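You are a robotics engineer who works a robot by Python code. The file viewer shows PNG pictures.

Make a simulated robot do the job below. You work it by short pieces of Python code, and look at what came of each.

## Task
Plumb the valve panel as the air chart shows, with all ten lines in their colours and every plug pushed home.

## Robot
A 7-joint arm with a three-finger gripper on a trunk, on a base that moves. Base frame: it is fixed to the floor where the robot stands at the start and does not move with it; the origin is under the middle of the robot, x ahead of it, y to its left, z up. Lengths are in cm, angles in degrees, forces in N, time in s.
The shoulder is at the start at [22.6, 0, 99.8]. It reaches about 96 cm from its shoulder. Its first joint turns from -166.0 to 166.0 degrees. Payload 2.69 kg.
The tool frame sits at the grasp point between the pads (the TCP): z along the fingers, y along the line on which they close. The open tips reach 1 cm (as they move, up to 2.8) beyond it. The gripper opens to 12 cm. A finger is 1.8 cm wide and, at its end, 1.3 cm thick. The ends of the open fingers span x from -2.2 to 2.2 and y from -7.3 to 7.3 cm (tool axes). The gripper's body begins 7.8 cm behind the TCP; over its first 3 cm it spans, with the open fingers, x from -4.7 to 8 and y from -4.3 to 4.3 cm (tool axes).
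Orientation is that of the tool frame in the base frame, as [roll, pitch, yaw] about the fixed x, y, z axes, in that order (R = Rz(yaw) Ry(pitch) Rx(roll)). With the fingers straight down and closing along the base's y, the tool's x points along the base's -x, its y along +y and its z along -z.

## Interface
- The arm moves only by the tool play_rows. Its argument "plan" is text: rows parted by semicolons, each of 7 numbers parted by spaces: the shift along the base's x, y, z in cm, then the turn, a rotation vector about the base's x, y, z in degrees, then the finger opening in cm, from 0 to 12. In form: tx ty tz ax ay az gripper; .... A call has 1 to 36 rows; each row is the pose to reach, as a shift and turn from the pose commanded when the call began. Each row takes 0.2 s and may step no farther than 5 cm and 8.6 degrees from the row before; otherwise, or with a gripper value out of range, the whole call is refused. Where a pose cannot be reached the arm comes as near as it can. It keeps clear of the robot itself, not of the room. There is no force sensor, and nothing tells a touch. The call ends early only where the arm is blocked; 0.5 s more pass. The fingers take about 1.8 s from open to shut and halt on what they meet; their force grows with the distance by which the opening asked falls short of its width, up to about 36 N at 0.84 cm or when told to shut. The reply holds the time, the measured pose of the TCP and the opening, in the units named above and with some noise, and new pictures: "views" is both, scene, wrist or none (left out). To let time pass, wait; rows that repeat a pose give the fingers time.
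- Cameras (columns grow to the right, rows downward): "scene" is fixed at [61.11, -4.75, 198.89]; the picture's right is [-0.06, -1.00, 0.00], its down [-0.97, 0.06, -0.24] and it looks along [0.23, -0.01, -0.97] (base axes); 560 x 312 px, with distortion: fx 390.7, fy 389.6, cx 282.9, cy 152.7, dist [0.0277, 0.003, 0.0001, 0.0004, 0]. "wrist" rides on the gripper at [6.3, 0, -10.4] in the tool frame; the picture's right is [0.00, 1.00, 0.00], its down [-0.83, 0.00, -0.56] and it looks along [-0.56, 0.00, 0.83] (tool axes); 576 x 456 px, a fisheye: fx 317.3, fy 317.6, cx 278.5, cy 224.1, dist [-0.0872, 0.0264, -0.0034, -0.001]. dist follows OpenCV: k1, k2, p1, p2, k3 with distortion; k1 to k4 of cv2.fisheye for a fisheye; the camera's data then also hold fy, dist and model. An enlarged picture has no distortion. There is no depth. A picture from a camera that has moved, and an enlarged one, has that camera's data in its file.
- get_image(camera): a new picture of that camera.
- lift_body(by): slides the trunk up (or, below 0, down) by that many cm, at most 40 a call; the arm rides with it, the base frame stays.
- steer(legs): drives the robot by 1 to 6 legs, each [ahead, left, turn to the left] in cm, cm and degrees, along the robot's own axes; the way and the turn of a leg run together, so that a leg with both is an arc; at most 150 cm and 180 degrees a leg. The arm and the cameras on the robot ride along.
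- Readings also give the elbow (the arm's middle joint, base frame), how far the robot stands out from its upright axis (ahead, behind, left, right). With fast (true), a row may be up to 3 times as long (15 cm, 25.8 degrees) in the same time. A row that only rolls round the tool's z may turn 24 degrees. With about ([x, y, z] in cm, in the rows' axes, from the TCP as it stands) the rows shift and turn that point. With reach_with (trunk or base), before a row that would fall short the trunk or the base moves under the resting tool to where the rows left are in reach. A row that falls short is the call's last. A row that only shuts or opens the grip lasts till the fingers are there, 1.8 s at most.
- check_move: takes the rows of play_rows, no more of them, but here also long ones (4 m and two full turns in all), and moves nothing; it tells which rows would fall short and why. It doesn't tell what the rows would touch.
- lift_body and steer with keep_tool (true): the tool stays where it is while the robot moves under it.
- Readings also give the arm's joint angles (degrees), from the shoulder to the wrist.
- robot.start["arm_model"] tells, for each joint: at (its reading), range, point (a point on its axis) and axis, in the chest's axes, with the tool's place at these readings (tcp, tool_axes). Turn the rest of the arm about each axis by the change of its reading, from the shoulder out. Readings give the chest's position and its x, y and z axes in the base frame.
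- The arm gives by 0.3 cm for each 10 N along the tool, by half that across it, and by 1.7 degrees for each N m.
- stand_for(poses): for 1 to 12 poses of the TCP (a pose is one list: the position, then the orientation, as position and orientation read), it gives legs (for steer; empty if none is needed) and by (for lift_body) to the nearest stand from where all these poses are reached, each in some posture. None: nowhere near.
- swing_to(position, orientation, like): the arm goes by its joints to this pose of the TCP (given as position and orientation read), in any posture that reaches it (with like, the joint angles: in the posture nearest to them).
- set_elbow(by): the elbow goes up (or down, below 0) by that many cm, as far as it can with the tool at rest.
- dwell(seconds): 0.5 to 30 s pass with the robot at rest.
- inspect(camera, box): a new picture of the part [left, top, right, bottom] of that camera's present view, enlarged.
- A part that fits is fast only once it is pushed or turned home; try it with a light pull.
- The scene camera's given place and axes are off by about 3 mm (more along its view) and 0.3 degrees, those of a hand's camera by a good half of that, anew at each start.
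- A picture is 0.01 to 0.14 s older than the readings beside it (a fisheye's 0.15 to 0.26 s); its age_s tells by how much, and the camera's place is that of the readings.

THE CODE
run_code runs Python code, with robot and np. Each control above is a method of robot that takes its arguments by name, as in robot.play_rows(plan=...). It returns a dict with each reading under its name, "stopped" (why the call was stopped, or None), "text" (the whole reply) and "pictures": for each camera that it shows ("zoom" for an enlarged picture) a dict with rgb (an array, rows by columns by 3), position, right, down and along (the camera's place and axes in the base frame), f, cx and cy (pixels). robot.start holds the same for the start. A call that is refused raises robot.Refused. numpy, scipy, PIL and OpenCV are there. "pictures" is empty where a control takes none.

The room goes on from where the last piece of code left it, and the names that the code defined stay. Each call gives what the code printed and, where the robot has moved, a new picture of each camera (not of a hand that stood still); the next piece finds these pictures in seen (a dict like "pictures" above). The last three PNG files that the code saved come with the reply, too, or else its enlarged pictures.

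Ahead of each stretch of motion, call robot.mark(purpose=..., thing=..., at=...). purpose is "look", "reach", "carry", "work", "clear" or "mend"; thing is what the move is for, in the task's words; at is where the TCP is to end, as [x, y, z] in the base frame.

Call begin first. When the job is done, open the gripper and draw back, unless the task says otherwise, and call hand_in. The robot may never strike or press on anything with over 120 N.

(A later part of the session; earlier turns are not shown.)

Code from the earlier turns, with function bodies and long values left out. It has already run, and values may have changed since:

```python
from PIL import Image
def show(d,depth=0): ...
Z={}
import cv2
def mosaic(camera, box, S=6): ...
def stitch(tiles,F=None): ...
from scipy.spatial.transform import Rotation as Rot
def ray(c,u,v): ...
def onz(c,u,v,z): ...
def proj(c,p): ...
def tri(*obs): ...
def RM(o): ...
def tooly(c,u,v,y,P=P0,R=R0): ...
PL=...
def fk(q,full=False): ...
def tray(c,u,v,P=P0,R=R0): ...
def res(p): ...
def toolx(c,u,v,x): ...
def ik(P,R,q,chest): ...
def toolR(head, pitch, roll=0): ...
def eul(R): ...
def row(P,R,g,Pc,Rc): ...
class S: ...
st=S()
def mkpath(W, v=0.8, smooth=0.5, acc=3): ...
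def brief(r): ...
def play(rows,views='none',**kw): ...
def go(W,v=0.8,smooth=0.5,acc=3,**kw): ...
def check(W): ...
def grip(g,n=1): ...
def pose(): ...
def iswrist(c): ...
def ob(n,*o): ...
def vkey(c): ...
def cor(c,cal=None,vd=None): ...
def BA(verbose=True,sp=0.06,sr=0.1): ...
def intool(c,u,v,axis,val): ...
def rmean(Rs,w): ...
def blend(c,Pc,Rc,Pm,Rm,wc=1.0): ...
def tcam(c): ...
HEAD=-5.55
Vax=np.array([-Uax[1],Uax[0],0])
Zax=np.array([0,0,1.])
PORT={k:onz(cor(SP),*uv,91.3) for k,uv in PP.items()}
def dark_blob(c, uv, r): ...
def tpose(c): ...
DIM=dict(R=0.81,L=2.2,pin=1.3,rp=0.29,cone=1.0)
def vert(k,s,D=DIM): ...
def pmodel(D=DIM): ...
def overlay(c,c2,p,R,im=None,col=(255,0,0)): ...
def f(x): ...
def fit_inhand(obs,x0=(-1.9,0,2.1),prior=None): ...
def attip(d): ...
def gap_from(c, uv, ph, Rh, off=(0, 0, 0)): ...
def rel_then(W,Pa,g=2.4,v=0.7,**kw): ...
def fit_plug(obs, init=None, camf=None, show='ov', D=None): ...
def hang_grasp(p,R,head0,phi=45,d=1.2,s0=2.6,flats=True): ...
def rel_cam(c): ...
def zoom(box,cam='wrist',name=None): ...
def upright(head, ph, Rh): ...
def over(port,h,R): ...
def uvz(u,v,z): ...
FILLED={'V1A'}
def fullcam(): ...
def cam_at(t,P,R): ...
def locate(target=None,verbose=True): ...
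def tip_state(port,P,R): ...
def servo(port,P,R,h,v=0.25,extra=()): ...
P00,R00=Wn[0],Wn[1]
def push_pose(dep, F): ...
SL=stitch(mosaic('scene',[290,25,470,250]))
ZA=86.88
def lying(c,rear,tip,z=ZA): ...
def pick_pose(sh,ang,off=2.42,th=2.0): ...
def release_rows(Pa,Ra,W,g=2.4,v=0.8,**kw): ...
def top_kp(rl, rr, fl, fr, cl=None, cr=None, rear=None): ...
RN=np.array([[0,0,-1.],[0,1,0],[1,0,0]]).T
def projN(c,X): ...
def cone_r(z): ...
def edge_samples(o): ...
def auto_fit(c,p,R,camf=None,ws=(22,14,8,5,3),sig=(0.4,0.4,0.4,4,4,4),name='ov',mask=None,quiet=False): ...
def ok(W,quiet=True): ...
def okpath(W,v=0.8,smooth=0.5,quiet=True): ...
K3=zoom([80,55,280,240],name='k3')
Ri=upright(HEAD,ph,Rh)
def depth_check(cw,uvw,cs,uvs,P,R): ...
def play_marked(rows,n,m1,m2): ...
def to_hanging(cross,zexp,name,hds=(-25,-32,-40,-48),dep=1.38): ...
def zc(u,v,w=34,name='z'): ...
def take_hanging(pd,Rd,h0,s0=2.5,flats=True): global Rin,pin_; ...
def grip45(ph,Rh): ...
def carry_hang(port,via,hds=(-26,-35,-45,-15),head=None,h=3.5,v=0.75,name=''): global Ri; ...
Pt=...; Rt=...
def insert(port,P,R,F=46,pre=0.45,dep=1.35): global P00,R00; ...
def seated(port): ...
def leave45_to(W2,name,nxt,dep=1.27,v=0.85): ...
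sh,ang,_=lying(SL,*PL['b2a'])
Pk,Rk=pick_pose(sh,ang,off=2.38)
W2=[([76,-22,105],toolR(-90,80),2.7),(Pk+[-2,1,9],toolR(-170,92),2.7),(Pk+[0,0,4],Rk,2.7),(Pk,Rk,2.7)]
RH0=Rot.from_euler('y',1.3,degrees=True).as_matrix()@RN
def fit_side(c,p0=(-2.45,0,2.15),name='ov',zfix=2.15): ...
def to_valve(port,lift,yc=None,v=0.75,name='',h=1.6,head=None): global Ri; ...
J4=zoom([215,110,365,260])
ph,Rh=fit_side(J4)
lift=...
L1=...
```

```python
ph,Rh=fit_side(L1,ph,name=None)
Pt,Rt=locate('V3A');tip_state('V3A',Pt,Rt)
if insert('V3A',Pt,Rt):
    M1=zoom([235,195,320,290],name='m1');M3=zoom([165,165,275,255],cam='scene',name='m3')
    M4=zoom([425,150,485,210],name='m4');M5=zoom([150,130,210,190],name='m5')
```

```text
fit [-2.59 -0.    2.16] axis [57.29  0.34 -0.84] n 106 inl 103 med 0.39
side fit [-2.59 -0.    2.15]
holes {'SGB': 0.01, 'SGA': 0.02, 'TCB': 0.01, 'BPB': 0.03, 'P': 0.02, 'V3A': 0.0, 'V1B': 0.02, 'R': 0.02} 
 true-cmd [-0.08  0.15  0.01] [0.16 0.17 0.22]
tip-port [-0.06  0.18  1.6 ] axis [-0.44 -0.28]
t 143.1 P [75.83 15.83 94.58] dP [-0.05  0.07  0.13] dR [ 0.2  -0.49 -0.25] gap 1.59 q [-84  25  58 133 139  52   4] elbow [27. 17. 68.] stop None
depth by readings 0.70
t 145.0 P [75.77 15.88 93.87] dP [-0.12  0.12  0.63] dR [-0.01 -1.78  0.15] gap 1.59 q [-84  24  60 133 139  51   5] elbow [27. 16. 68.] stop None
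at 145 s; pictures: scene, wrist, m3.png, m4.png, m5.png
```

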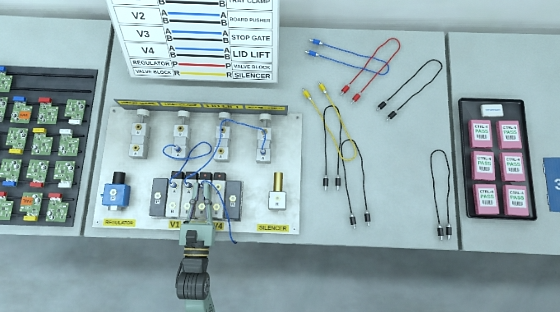

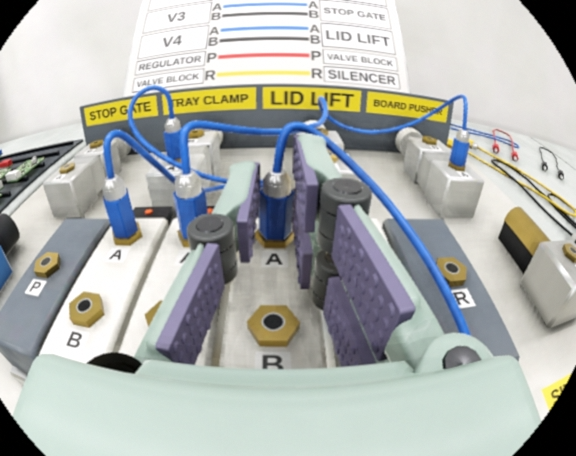

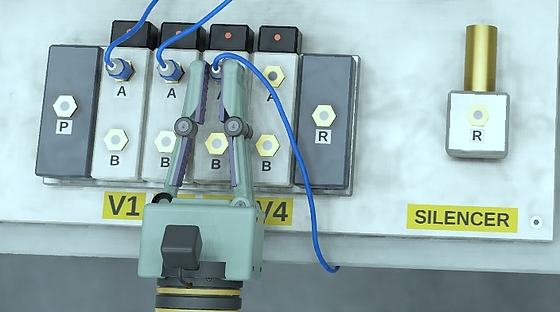

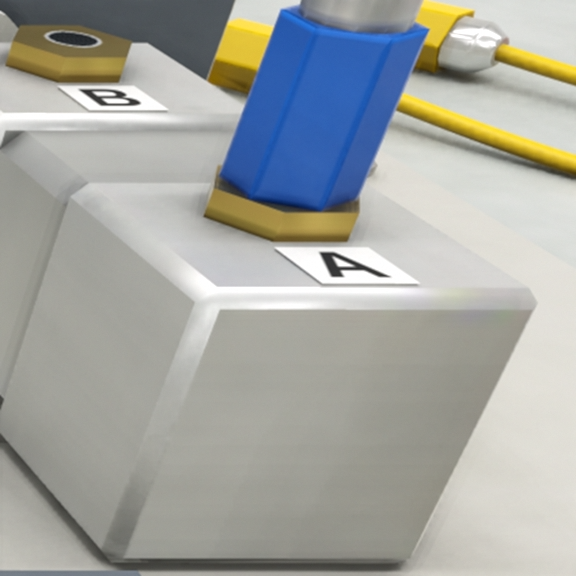

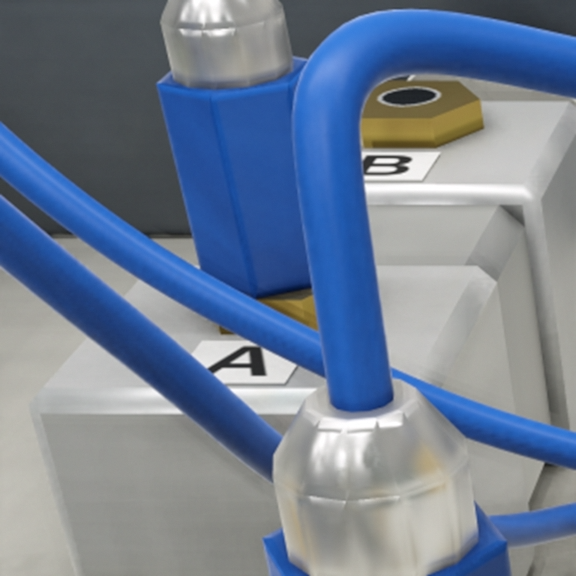

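```python
Image.fromarray(M1['rgb']).save('m1.png');cross=onz(cor(M3),335,269,86.3);print(cross)
```

```text
[62.24  7.83 86.3 ]
at 145 s; pictures: m1.png
```

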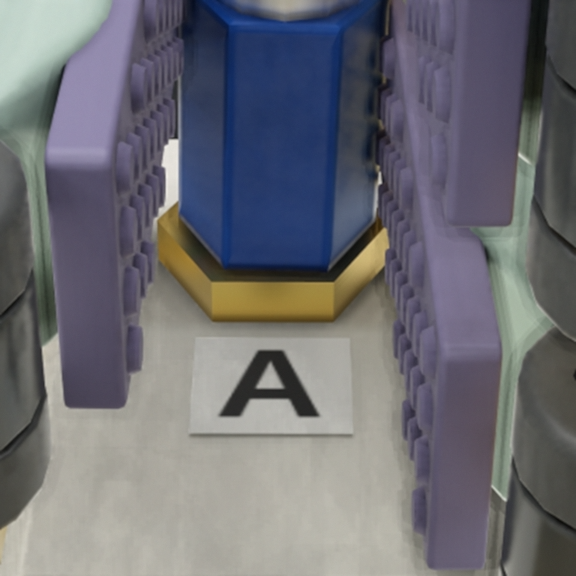

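```python
hd=to_hanging(cross,61.0,'third blue line',hds=(-35,-42,-50,-58),dep=1.35)
def find_col(c,col):
    im=c['rgb'].astype(float);r,g,b=im[...,0],im[...,1],im[...,2]
    m={'blue':(b>r+50)&(b>g+25),'red':(r>g+50)&(r>b+50),'yellow':(r>b+60)&(g>b+50),'black':im.max(2)<60}[col].astype(np.uint8)
    m[300:]=0;m=cv2.morphologyEx(m,cv2.MORPH_OPEN,np.ones((11,11),np.uint8))
    n,lab,stt,cen=cv2.connectedComponentsWithStats(m)
    i=min(range(1,n),key=lambda i:np.linalg.norm(cen[i]-[277,135]));return cen[i]
if hd is not None:
    u,v=find_col(fullcam(),'blue');N1=zc(u,v-6,name='n1')
```

```text
heading -35
t 146.3 P [75.77 15.93 93.78] dP [-0.11  0.17 -0.15] dR [ 0.1  -0.09  0.05] gap 2.4 q [-84  24  59 133 139  51   5] elbow [27. 16. 68.] stop None
t 150.4 P [58.01 11.77 67.61] dP [-0.02  0.15 -0.09] dR [ 0.06 -0.16 -0.06] gap 3.4 q [-146   18  110  134  122   96   43] elbow [16.  8. 65.] stop None
at 150 s; pictures: scene, wrist, n1.png
```

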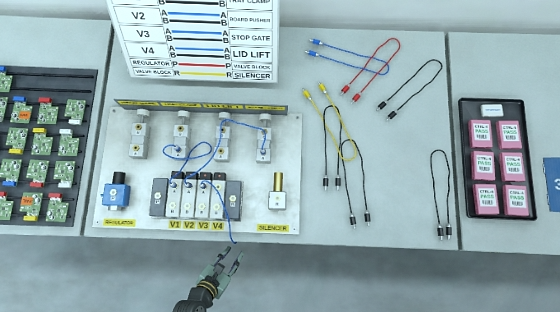

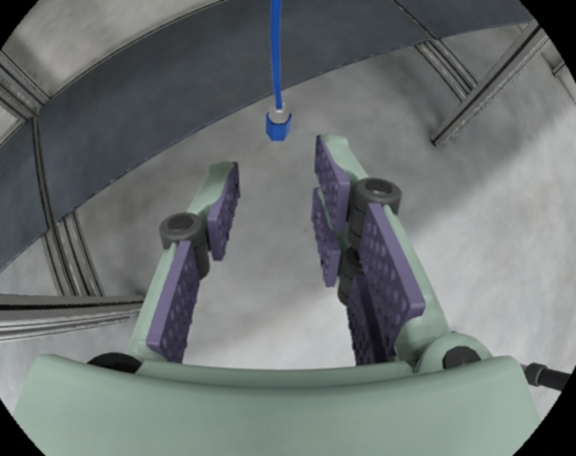

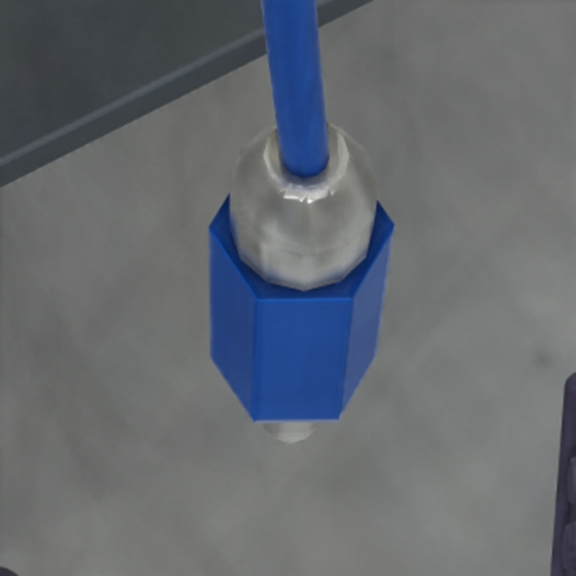

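```python
def hang_grasp(p,R,head0,phi=45,d=1.2,s0=2.6,flats=False):
    zp=R[:,2]
    h=np.array([np.cos(np.radians(head0)),np.sin(np.radians(head0)),0]);y0=np.cross(h,Zax)
    ns=[R@[np.cos(a),np.sin(a),0] for a in np.radians(np.arange(0,360,60 if flats else 30))];y=max(ns,key=lambda n:n@y0)
    f=np.cross(zp,y);ph_=np.radians(phi)
    z=np.sin(ph_)*f-np.cos(ph_)*zp;x=np.cross(y,z);Rg=np.c_[x,y,z]
    st_=np.array([-s0*np.sin(ph_),0,2.8-d+s0*np.cos(ph_)])
    print('heading %.0f'%np.degrees(np.arctan2(f[1],f[0])))
    return p-Rg@st_,Rg,f
pd,Rd=fit_plug([(N1,[(0,1,209,228),(1,1,256,298),(2,1,353,297),(3,1,394,226),(0,0,210,357),(1,0,253,420),(2,0,339,419),(3,0,376,355),('rear',305,157)])],camf=rel_cam,show=None)
N2=take_hanging(pd,Rd,-35,s0=2.6,flats=False)
```

```text
shoulder [63.74  7.55 60.55] +- [0.03 0.02 0.07] axis [-0.31 -1.8  57.27] +-0.3 res [ 0.1 -1.1  1.7  1.2 -2.4  1.  -0.5 -1.3  0.9 -0.9  1.3  1.6 -1.7  1.3 -0.2 -1.3  0.8 -0.5]
heading -33
t 152.5 P [62.78  8.15 64.17] dP [ 0.01  0.1  -0.13] dR [-0.06  0.11  0.2 ] gap 1.61 q [-139   19  116  131  132   85   38] elbow [17.  9. 66.] stop None
at 153 s; pictures: scene, wrist, inhand.png
```

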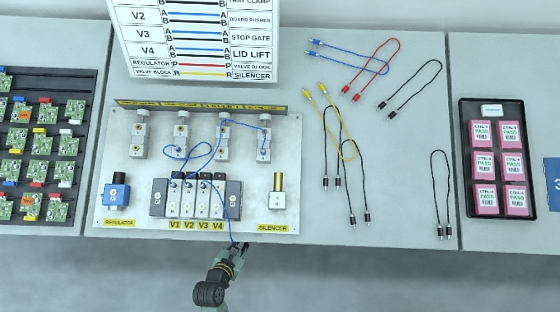

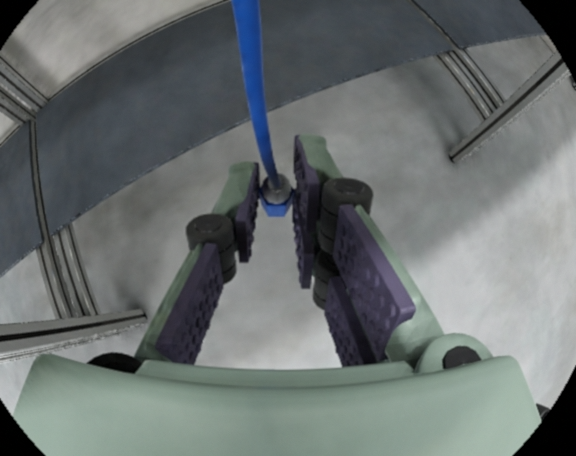

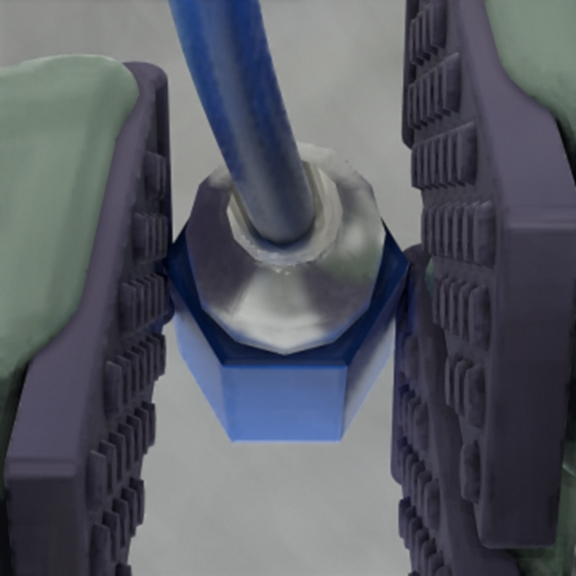

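```python
ph,Rh=fit_plug([(N2,[(0,1,164,263),(1,1,223,365),(2,1,345,365),(3,1,409,263),(0,0,179,349),(1,0,231,440),(2,0,341,440),(3,0,394,351),('rear',285,212)])],camf=tcam,show=None);grip45(ph,Rh)
if carry_hang('SGA',[(1,-10,118),(12,-3,118),(14,6,111),(13,9,104)],hds=(-35,-45,-55),name='third blue line'):
    Pt,Rt=locate('SGA');tip_state('SGA',Pt,Rt)
    O1=zoom([190,120,380,310],name='o1');O2=zoom([247,165,307,225],name='o2')
```

```text
shoulder [-1.79  0.03  3.39] +- [0.03 0.   0.04] axis [ 40.45  -0.1  -40.59] +-0.2 res [-1.4 -1.6 -0.2  0.1  1.9  0.9 -0.5 -0.1  1.4  0.5  1.4 -0.3 -1.4  0.3 -1.2 -0.2 -0.   0.3]
s0 2.54 d 1.20  finger corner above shoulder 0.13
every row is in reach
t 159.4 P [89.   34.6  99.95] dP [ 0.02 -0.16  0.1 ] dR [ 0.1  -0.11  0.07] gap 1.61 q [-65  88  58  67 100  73   8] elbow [ 41.  31. 100.] stop None
holes {'SGB': 0.01, 'SGA': 0.0, 'TCB': 0.02, 'LLB': 0.0, 'LLA': 0.01, 'V4A': 0.01} 
 true-cmd [ 0.16 -0.09 -0.02] [ 0.13 -0.13  0.05]
tip-port [ 0.17 -0.08  3.48] axis [-0.13 -0.13]
at 159 s; pictures: scene, wrist, o1.png, o2.png
```

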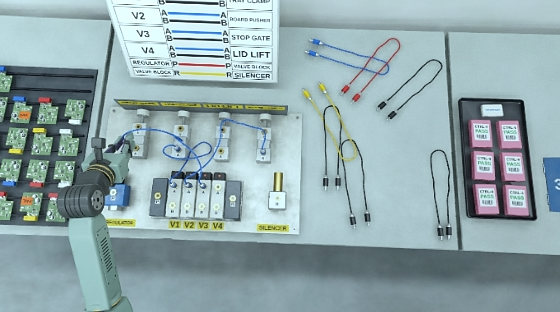

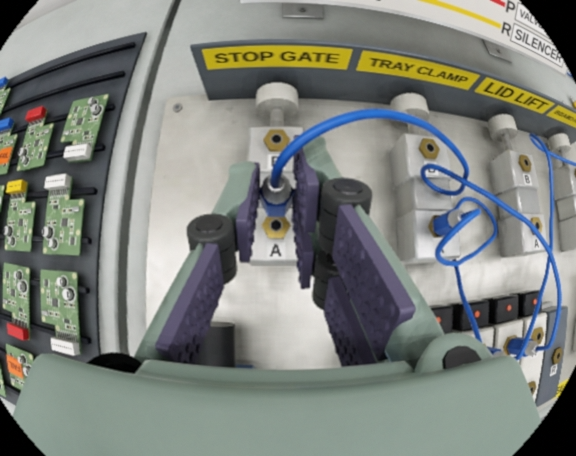

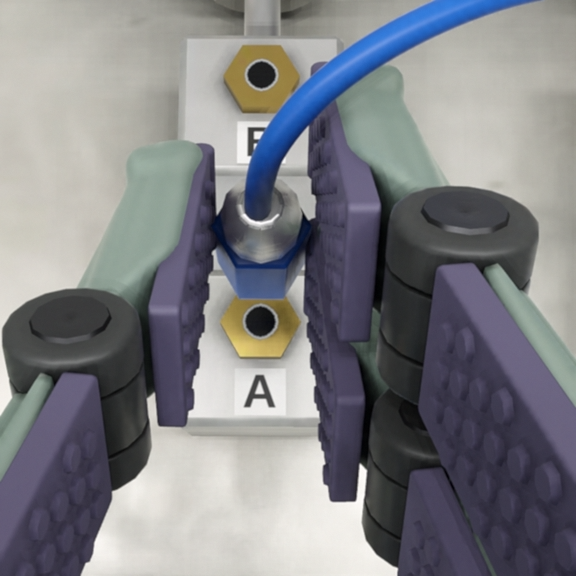

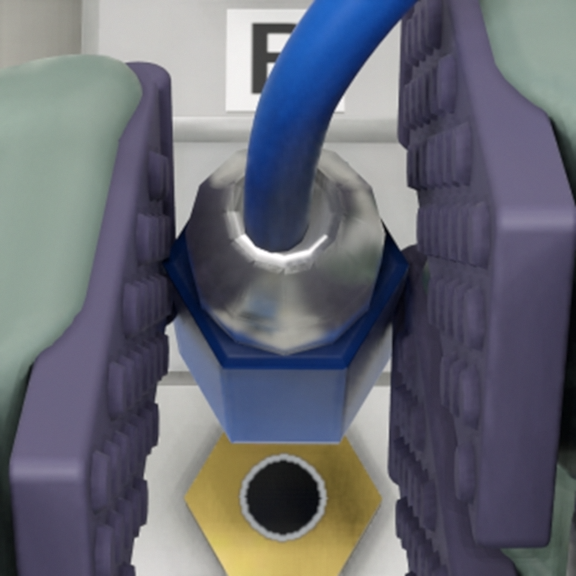

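```python
if insert('SGA',Pt,Rt): seated('SGA')
O3=zoom([247,165,307,235],name='o3')
SL=stitch(mosaic('scene',[290,25,470,250]));Image.fromarray(SL['rgb']).save('lines.png')
```

```text
t 161.0 P [88.67 34.94 96.49] dP [-0.23  0.11  1.05] dR [ 0.25 -1.36  0.05] gap 1.61 q [-67  84  60  71 102  70   7] elbow [39. 32. 98.] stop None
depth by readings -0.11
NOT IN
at 161 s; pictures: scene, wrist, o3.png, lines.png
```

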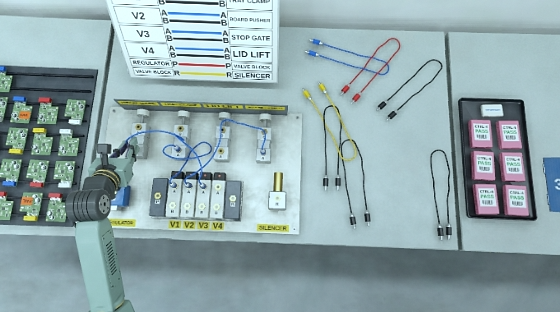

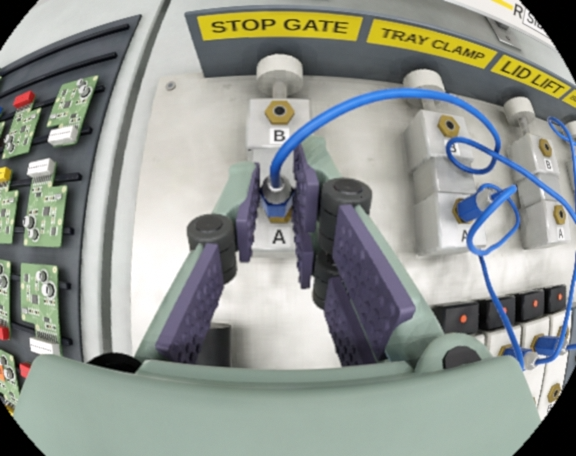

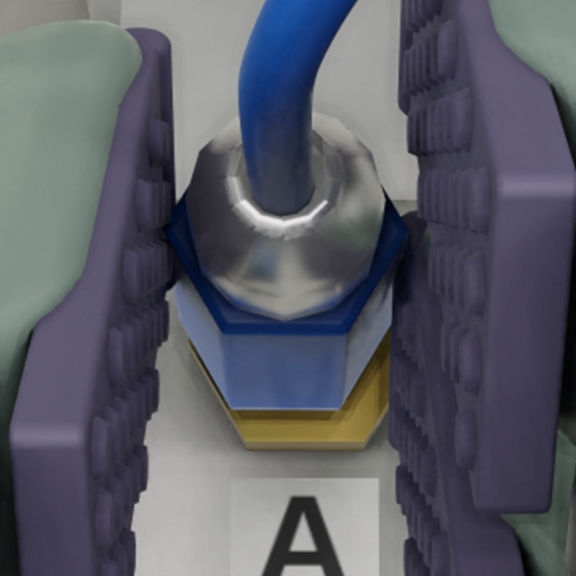

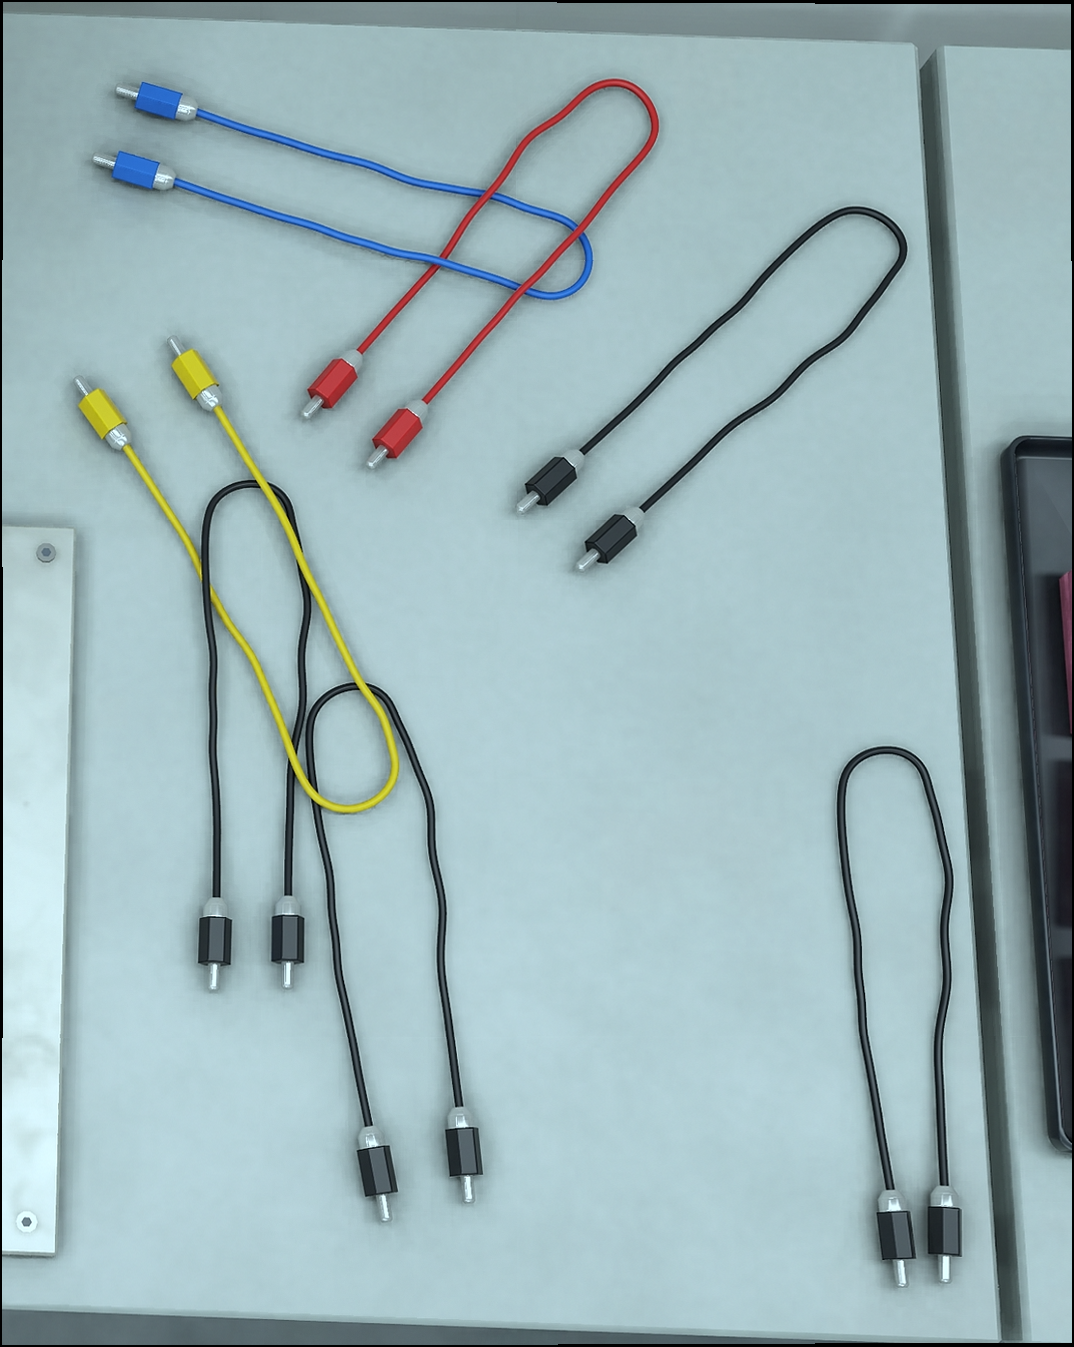

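```python
Pt,Rt=locate();t=tip_state('SGA',Pt,Rt)
robot.mark(purpose='mend',thing='third blue line, pin missed STOP GATE A',at=[float(x) for x in P00+[0,0,0.3]])
P1=P00+[-t[0]*0.5,-t[1],0.35]
play([push_pose(0.3,3),(P00+[0,0,0.25],R00,0),(P1,R00,0),(P1,R00,0)])
Pt,Rt=locate();t=tip_state('SGA',Pt,Rt)
O3=zoom([247,165,307,235],name='o3')
```

```text
holes {'SGB': 0.01, 'TCB': 0.02} 
 true-cmd [-0.1   0.06  0.92] [ 0.09 -0.95  0.05]
tip-port [-0.11  0.14  0.03] axis [-0.72 -0.12]
t 162.0 P [88.81 34.77 96.59] dP [-0.06  0.07 -0.12] dR [ 0.11 -0.01  0.07] gap 1.61 q [-67  85  60  70 101  71   7] elbow [40. 32. 98.] stop None
holes {'SGB': 0.01, 'TCB': 0.02, 'LLB': 0.01} 
 true-cmd [ 0.01  0.12 -0.15] [0.1  0.01 0.04]
tip-port [-0.1   0.07  0.22] axis [ 0.01 -0.1 ]
at 162 s; pictures: scene, wrist, o3.png
```

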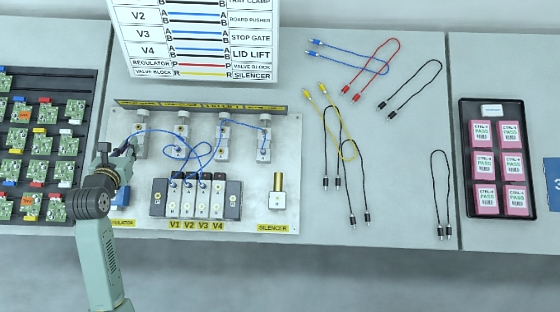

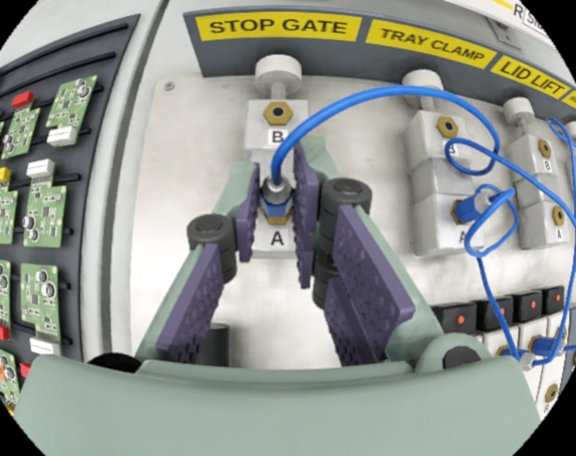

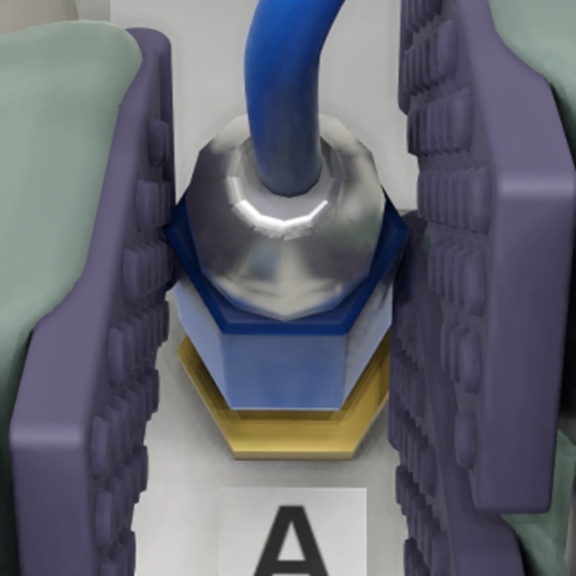

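```python
def insert(port,P,R,F=46,pre=0.3,dep=1.35,tol=0.075):
    global P00,R00
    robot.mark(purpose='work',thing='push the plug home in '+port,at=[float(x) for x in over(port,-1.33,st.R)])
    for i in range(3):
        t=P+R@(ph+Rh@[0,0,-DIM['pin']])-PORT[port]
        if t[2]<0.8 and np.hypot(*t[:2])<(tol if i<2 else 0.12): break
        if i==2: print('not lined up');return False
        go(servo(port,P,R,pre),v=0.2,acc=1)
        P,R=locate(port,verbose=True);tip_state(port,P,R)
    off=P-st.P
    W=servo(port,P,R,0.0);P00,R00=W[0][0],W[0][1]
    r=play([push_pose(0,0),push_pose(0.3,1),push_pose(0.55,7)])
    c=fullcam();Pm=(np.array(r['position'])+c['Pg'])/2
    d=(P00[2]+off[2])-Pm[2]
    print('depth by readings %.2f'%d)
    if d<0.22: print('NOT IN');return False
    play([push_pose(0.75,16),push_pose(0.95,24),push_pose(1.15,32),push_pose(dep,F-4),push_pose(dep,F)])
    FILLED.add(port);return True
if insert('SGA',Pt,Rt): seated('SGA')
O3=zoom([247,165,307,235],name='o3')
```

```text
t 162.4 P [88.88 34.78 96.85] dP [-0.09  0.15  0.05] dR [ 0.11 -0.01  0.07] gap 1.61 q [-67  85  60  70 101  71   7] elbow [40. 32. 98.] stop None
holes {'SGB': 0.01, 'TCB': 0.02, 'LLB': 0.01} 
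 true-cmd [-0.02  0.14 -0.16] [ 0.12 -0.02  0.03]
tip-port [-0.03  0.02  0.29] axis [-0.02 -0.12]
t 163.4 P [88.89 34.66 95.9 ] dP [-0.16  0.06  0.1 ] dR [ 0.09 -0.14  0.07] gap 1.61 q [-67  84  60  70 102  71   7] elbow [40. 32. 98.] stop None
depth by readings 0.45
t 164.5 P [88.93 34.58 95.3 ] dP [-0.41  0.01  1.18] dR [ 0.35 -1.02  0.12] gap 1.61 q [-67  83  60  71 103  71   7] elbow [40. 32. 97.] stop None
holes {'SGB': 0.02, 'TCB': 0.01} 
 true-cmd [-0.24  0.12  1.  ] [ 0.2  -0.78  0.13]
tip-port [ 0.11 -0.04 -1.23] axis [ 0.1 -0.3]
shoulder in tool if seated [-1.94 -0.01  3.38] fit [-1.79  0.03  3.39]
at 165 s; pictures: scene, wrist, o3.png
```

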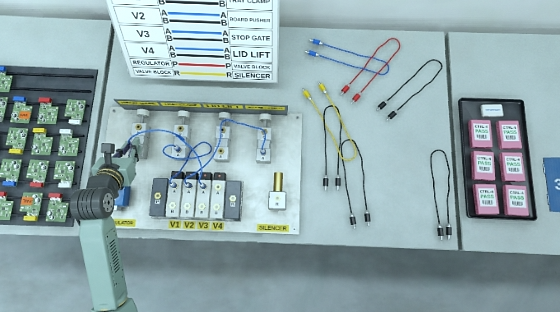

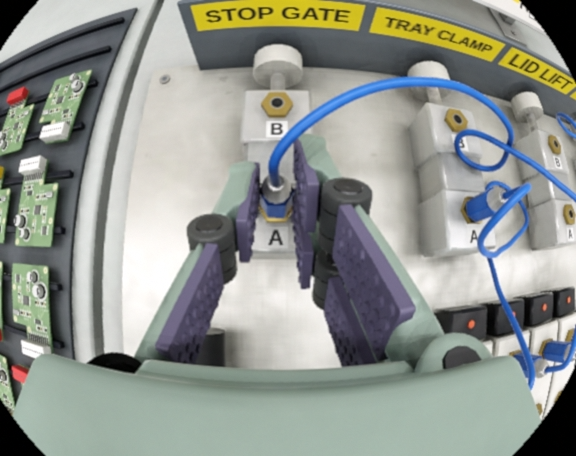

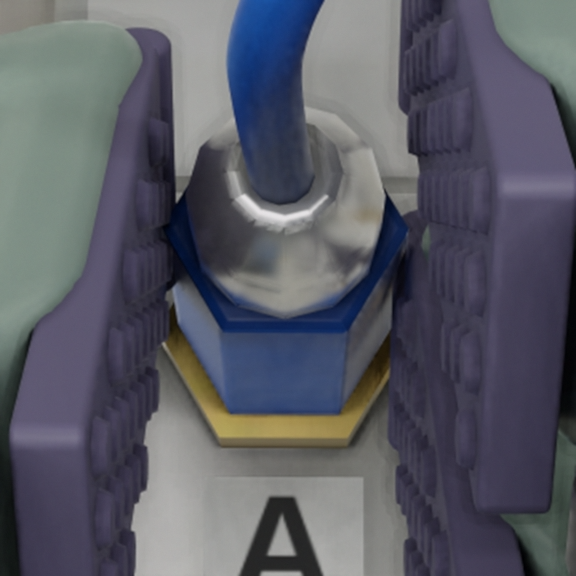

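```python
br=onz(cor(Z['chart']),526,259,93.5);bl=onz(cor(Z['chart']),89,246,93.5);print(bl,br)
for uv,b in(((96,284),bl),((473,130),br)):
    o,d=ray(cor(K3),*uv);s=((b-o)@Vax)/(d@Vax);print('top',o+s*d)
sh,ang,_=lying(SL,*PL['b4b']);Pk,Rk=pick_pose(sh,ang,off=2.38);print(Pk,ang)
print(robot.stand_for(poses=[list(Pk)+list(eul(Rk))])['text'])
```

```text
[110.49  35.77  93.5 ] [106.56  -6.78  93.5 ]
top [125.39  34.32 119.83]
top [124.38  -8.51 119.38]
[117.96 -19.35  88.9 ] 67.81710457503179
legs: [[45.0, 0.0, 0.0]]
by: 0.0
at 165 s; pictures: scene, wrist
```

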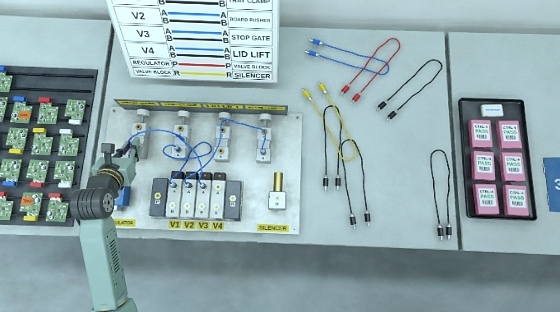

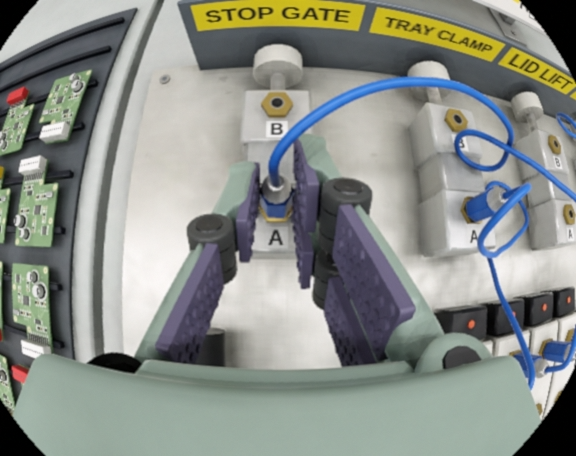

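```python
def steer(dx,dy,dth=0.0):
    b0=np.array(st.last['robot x, y, heading'],float)
    r=robot.steer(legs=[[float(dx),float(dy),float(dth)]]);st.last=r
    b1=np.array(r['robot x, y, heading'],float);print('base',b0,'->',b1,'stopped',r['stopped'])
    Q=Rot.from_euler('z',b1[2]-b0[2],degrees=True).as_matrix()
    st.P=np.r_[b1[:2],0]+Q@(st.P-np.r_[b0[:2],0]);st.R=Q@st.R
    brief(r);return r
W2=[([80,12,109],toolR(-35,65),2.7),([83,-7,103.5],toolR(-85,88),2.7)]
if leave45_to(W2,'third blue line, plug in STOP GATE A','fourth blue line, first plug',v=0.85):
    robot.mark(purpose='reach',thing='fourth blue line, first plug',at=[float(x) for x in Pk])
    steer(28.5,-20)
    W=[(Pk+[-1,-1.5,7],Rk,2.7),(Pk+[0,0,3],Rk,2.7),(Pk,Rk,2.7)]
    check(W)
```

```text
every row is in reach
t 165.6 P [89.03 34.5  95.1 ] dP [ 0.03 -0.11 -0.14] dR [ 0.09 -0.21  0.17] gap 2.36 q [-67  83  60  71 103  71   7] elbow [40. 32. 97.] stop None
t 169.9 P [ 82.87  -7.   103.39] dP [-0.13  0.   -0.11] dR [ 0.02 -0.2  -0.09] gap 2.6 q [-26 110  76  59  78 110  47] elbow [ 54.  12. 113.] stop None
base [-0.1  -0.04 -0.1 ] -> [ 28.21 -19.78  -0.6 ] stopped None
t 172.3 P [111.23 -27.63 103.35] dP [-0.02 -0.17 -0.15] dR [0.1  0.01 0.1 ] gap 2.6 q [-26 110  76  58  78 110  47] elbow [ 83.  -9. 113.] stop None
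every row is in reach
at 172 s; pictures: scene, wrist
```

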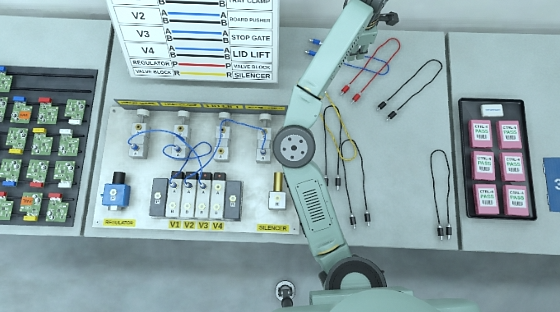

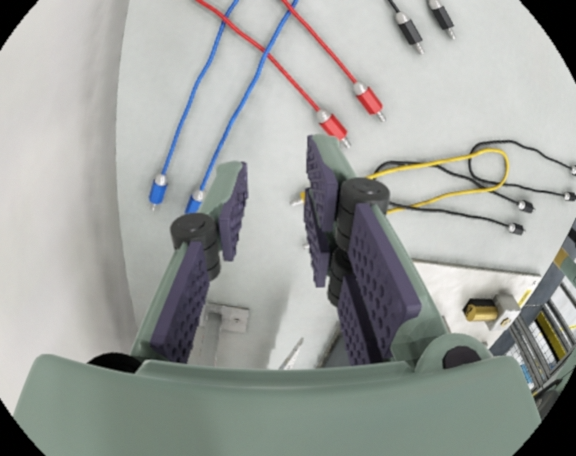

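```python
def lie_R(ang):
    a=np.radians(ang);zp=-np.array([np.cos(a),np.sin(a),0]);return np.c_[Zax,np.cross(zp,Zax),zp]
Q1=zoom([130,150,230,230]);Q2=zoom([300,70,400,160])
ims=[]
for c,ks in((Q1,['b4a','b4b']),(Q2,['ra','rb'])):
    im=None
    for k in ks:
        s_,a_,_=lying(SL,*PL[k]);im=overlay(c,rel_cam(c),s_,lie_R(a_),im,col=(0,255,0))
    ims.append(im)
Image.fromarray(np.hstack(ims)).save('ov.png');print(Q1['f'],Q1['Pg']-st.P)
```

```text
1531.2 [-0.12 -0.11  0.1 ]
at 172 s; pictures: ov.png
```

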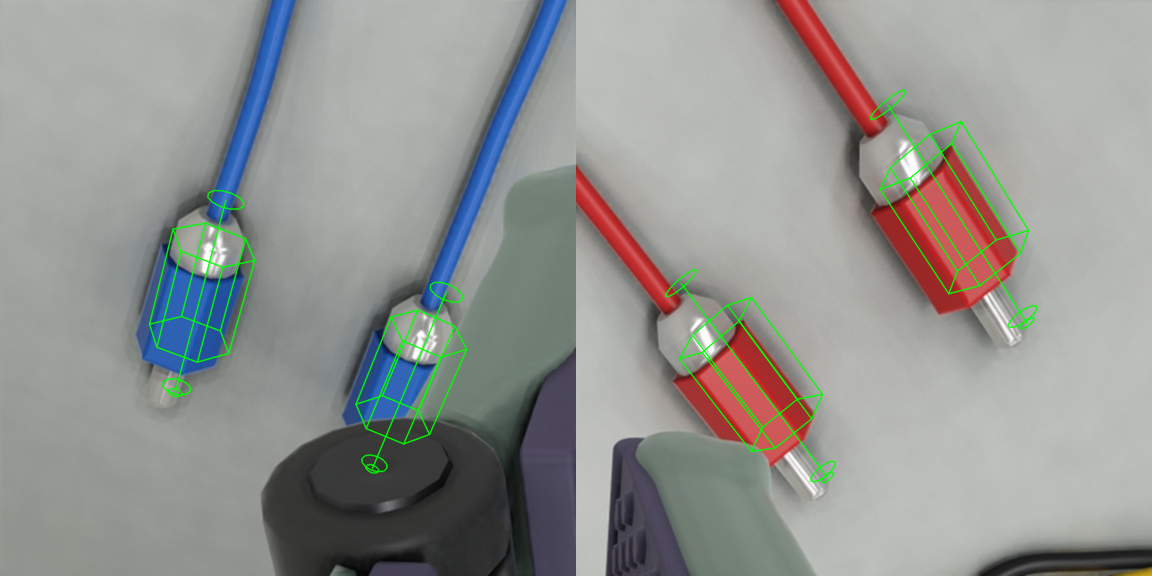

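```python
def offset_from(c,k,uv,which='rear'):
    s_,a_,_=lying(SL,*PL[k]);p=s_+lie_R(a_)@[0,0,3.2];return onz(rel_cam(c),*uv,ZA)-p
o1=offset_from(Q1,'b4a',(218,216));o2=offset_from(Q1,'b4b',(433,306));print(o1,o2)
Pk2=Pk+(o1+o2)/2
go([(Pk2+[-1,-1.5,7],Rk,2.7),(Pk2+[0,0,3],Rk,2.7),(Pk2,Rk,2.7)],v=0.6,smooth=0.3)
J3=zoom([215,110,365,260],name='j3');_=auto_fit(J3,[-2.5,0,2.35],RH0,name=None)
```

```text
[0.18 0.35 0.  ] [0.27 0.33 0.  ]
t 174.9 P [118.13 -19.3   88.94] dP [-0.05 -0.29  0.04] dR [-0.   -0.    0.08] gap 2.6 q [-26  99  85  51  88 100  87] elbow [ 84.  -8. 106.] stop None
fit [-2.55 -0.06  2.42] axis [57.29 -0.69  0.91] n 102 inl 99 med 0.50
at 175 s; pictures: scene, wrist, j3.png
```

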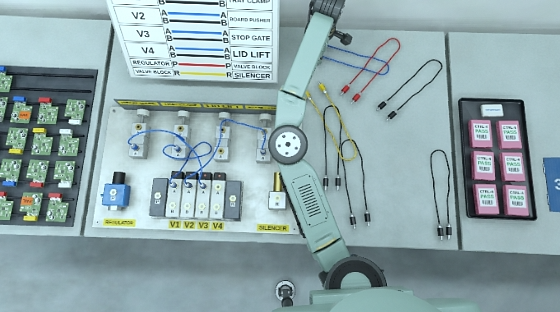

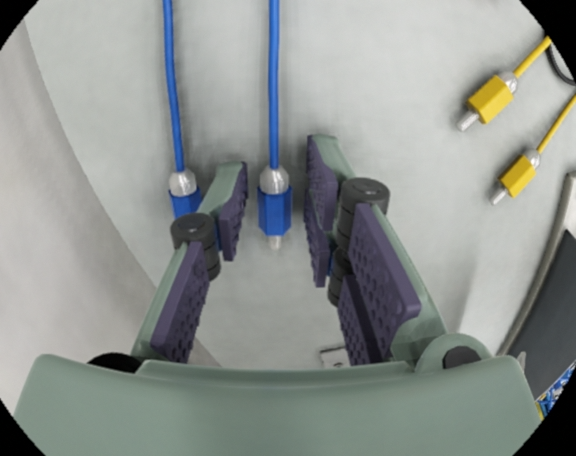

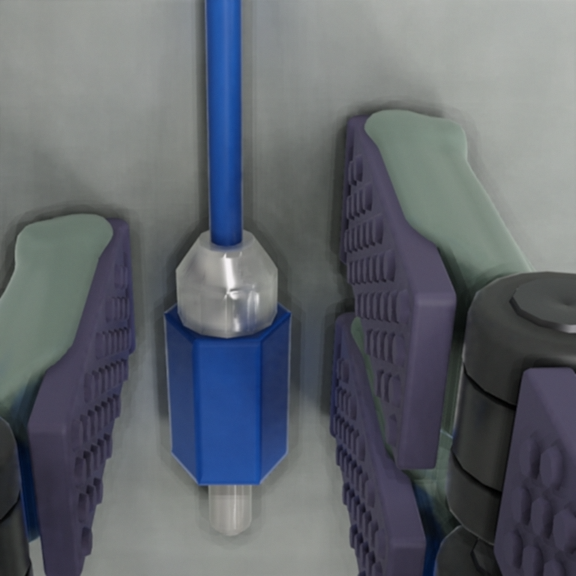

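```python
grip(0.0)
J4=zoom([215,110,365,260]);ph,Rh=fit_side(J4,name=None)
robot.mark(purpose='carry',thing='fourth blue line, first plug to V4 A',at=[75.4,12,93.8])
W=[(st.P+[0,0,6],st.R,0),([112,-26,106],toolR(-85,78),0),([106,-28,122],toolR(-45,52),0),([101,-28,137],toolR(-15,30,8),0)]
if okpath(W,0.6,quiet=False): go(W,v=0.6)
```

```text
t 175.8 P [118.14 -19.3   88.94] dP [-0.04 -0.29  0.04] dR [-0.   -0.    0.08] gap 1.6 q [-26  99  85  51  88 100  87] elbow [ 84.  -8. 106.] stop None
fit [-2.46  0.01  2.3 ] axis [57.3  -0.06 -0.29] n 105 inl 97 med 0.80
side fit [-2.36  0.01  2.15]
every row is in reach
t 181.7 P [101.01 -28.28 136.93] dP [ 0.01 -0.28 -0.07] dR [-0.05 -0.03  0.15] gap 1.6 q [-44 120  36  87  98  95 -30] elbow [ 74.  -1. 121.] stop None
at 182 s; pictures: scene, wrist, 425_zoom.png
```

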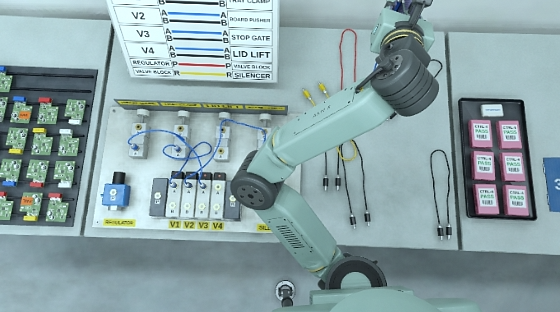

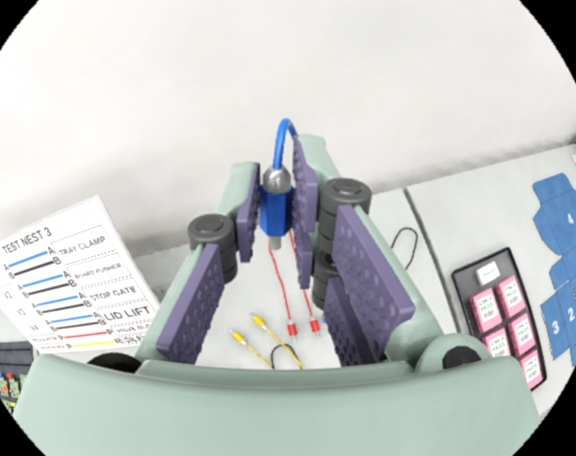

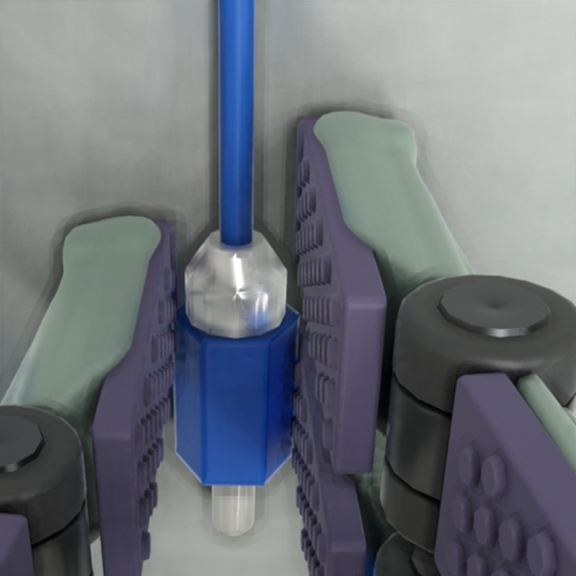

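```python
def steer_to(x,y,th=0.0):
    b=np.array(st.last['robot x, y, heading'],float);a=np.radians(b[2]);d=np.array([x,y])-b[:2]
    return steer(d[0]*np.cos(a)+d[1]*np.sin(a),-d[0]*np.sin(a)+d[1]*np.cos(a),th-b[2] if abs(th-b[2])>1.5 else 0.0)
steer_to(0,-9)
if to_valve('V4A',[([60,-10,135],toolR(-18,28,12),0)],name='fourth blue line',v=0.65):
    L1=zoom([215,110,365,290],name='l1');L2=zoom([175,150,285,255],cam='scene',name='l2')
```

```text
base [ 28.26 -19.82  -0.6 ] -> [ 0.34 -8.99 -0.5 ] stopped None
t 187.2 P [ 72.8  -17.62 137.05] dP [-0.29 -0.58  0.05] dR [-0.05 -0.03 -0.05] gap 1.6 q [-44 120  36  87  98  95 -30] elbow [ 46.   9. 121.] stop None
would fall short: row 19 (row 19: joint 4 at its end (1 is at the shoulder); short by 1.9 cm and 2.0 degrees; another posture of the arm reaches the last pose; with reach_with the robot looks for a place from which the rows are in reach)
every row is in reach
t 194.7 P [75.18 11.46 96.46] dP [-0.25 -0.52 -0.21] dR [-0.18 -0.09 -0.15] gap 1.6 q [-80  27  46 129 129  56  10] elbow [29.  8. 69.] stop None
at 197 s; pictures: scene, wrist, l1.png, l2.png
```

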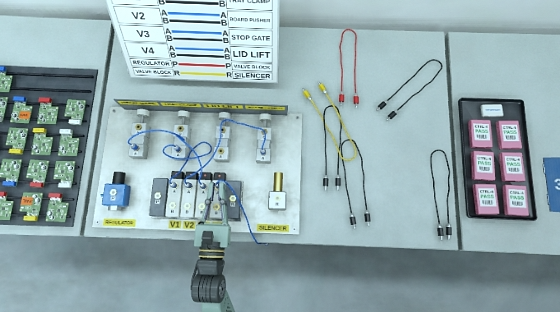

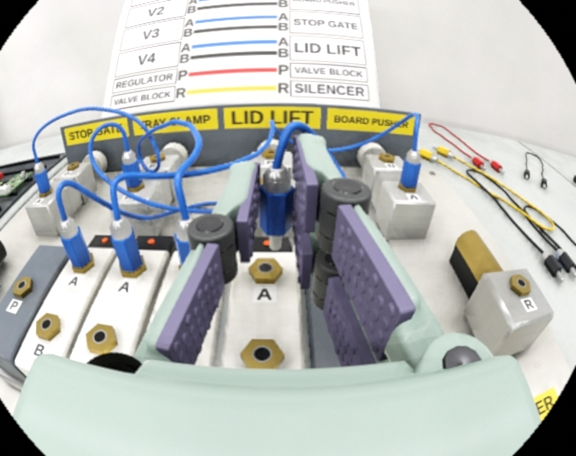

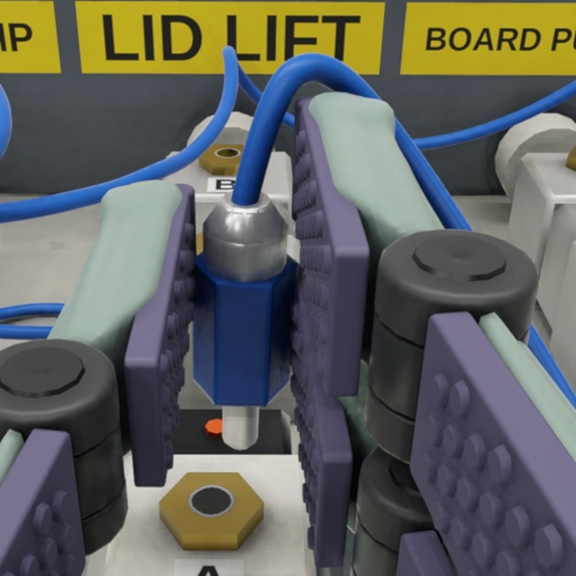

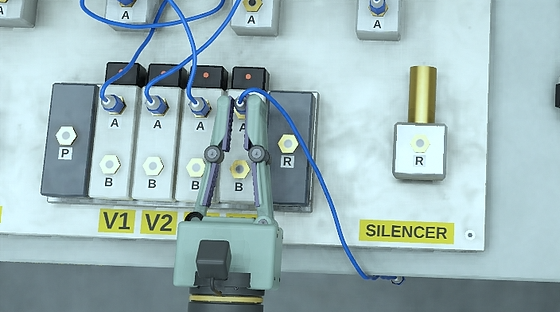

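```python
def resync():
    c=robot.get_image(camera='wrist')['pictures']['wrist'];blend(c,st.P,st.R,*pose(),wc=0.0)
    print('resync',c['tP']-st.P);st.P=c['tP']+[0,0,0.08];st.R=rmean([st.R,c['tR']],[1,1])
resync()
ph,Rh=fit_side(L1,ph,name=None)
Pt,Rt=locate('V4A');tip_state('V4A',Pt,Rt)
if insert('V4A',Pt,Rt):
    M3=zoom([175,165,285,255],cam='scene',name='m3');M4=zoom([15,130,75,190],name='m4');M1=zoom([235,195,320,290],name='m1')
```

```text
resync [-0.27 -0.56 -0.13]
fit [-2.42  0.01  2.22] axis [57.3  -0.07 -0.6 ] n 106 inl 101 med 0.52
side fit [-2.37  0.01  2.15]
holes {'SGB': 0.04, 'LLB': 0.02, 'BPB': 0.05, 'V4A': 0.01, 'V1B': 0.03, 'V2B': 0.04, 'SIL': 0.27} 
 true-cmd [-0.03  0.02  0.01] [-0.04  0.2  -0.13]
tip-port [-0.3  -0.55  1.54] axis [0.01 0.1 ]
t 199.8 P [75.34 11.98 95.41] dP [-0.12  0.01  0.03] dR [0.04 0.04 0.01] gap 1.6 q [-81  26  47 128 128  55  12] elbow [28.  8. 69.] stop None
holes {'SGB': 0.03, 'BPB': 0.07, 'V4A': 0.01, 'V1B': 0.03, 'V2B': 0.05, 'V4B': 0.04, 'SIL': 0.25} 
 true-cmd [-0.11  0.08  0.08] [-0.08  0.22 -0.12]
tip-port [-0.08  0.06  0.37] axis [0.03 0.13]
t 200.8 P [75.48 11.86 95.38] dP [-0.07 -0.05  0.07] dR [ 0.08  0.14 -0.09] gap 1.6 q [-81  26  47 128 128  55  12] elbow [28.  8. 69.] stop None
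holes {'SGB': 0.03, 'BPB': 0.05, 'V4A': 0.01, 'V1B': 0.03, 'V2B': 0.03, 'V4B': 0.03, 'SIL': 0.27} 
 true-cmd [-0.09  0.12  0.13] [-0.03  0.19 -0.14]
tip-port [0.02 0.04 0.35] axis [0.   0.09]
t 201.9 P [75.35 11.86 94.38] dP [-0.18 -0.01  0.08] dR [-0.06 -0.1  -0.19] gap 1.6 q [-81  25  47 128 128  54  14] elbow [28.  7. 69.] stop None
depth by readings 0.64
t 203.2 P [75.34 12.01 93.69] dP [-0.2   0.14  0.77] dR [ 0.07 -1.77  0.1 ] gap 1.6 q [-82  24  48 128 128  54  15] elbow [28.  7. 69.] stop None
at 203 s; pictures: scene, wrist, m3.png, m4.png, m1.png
```

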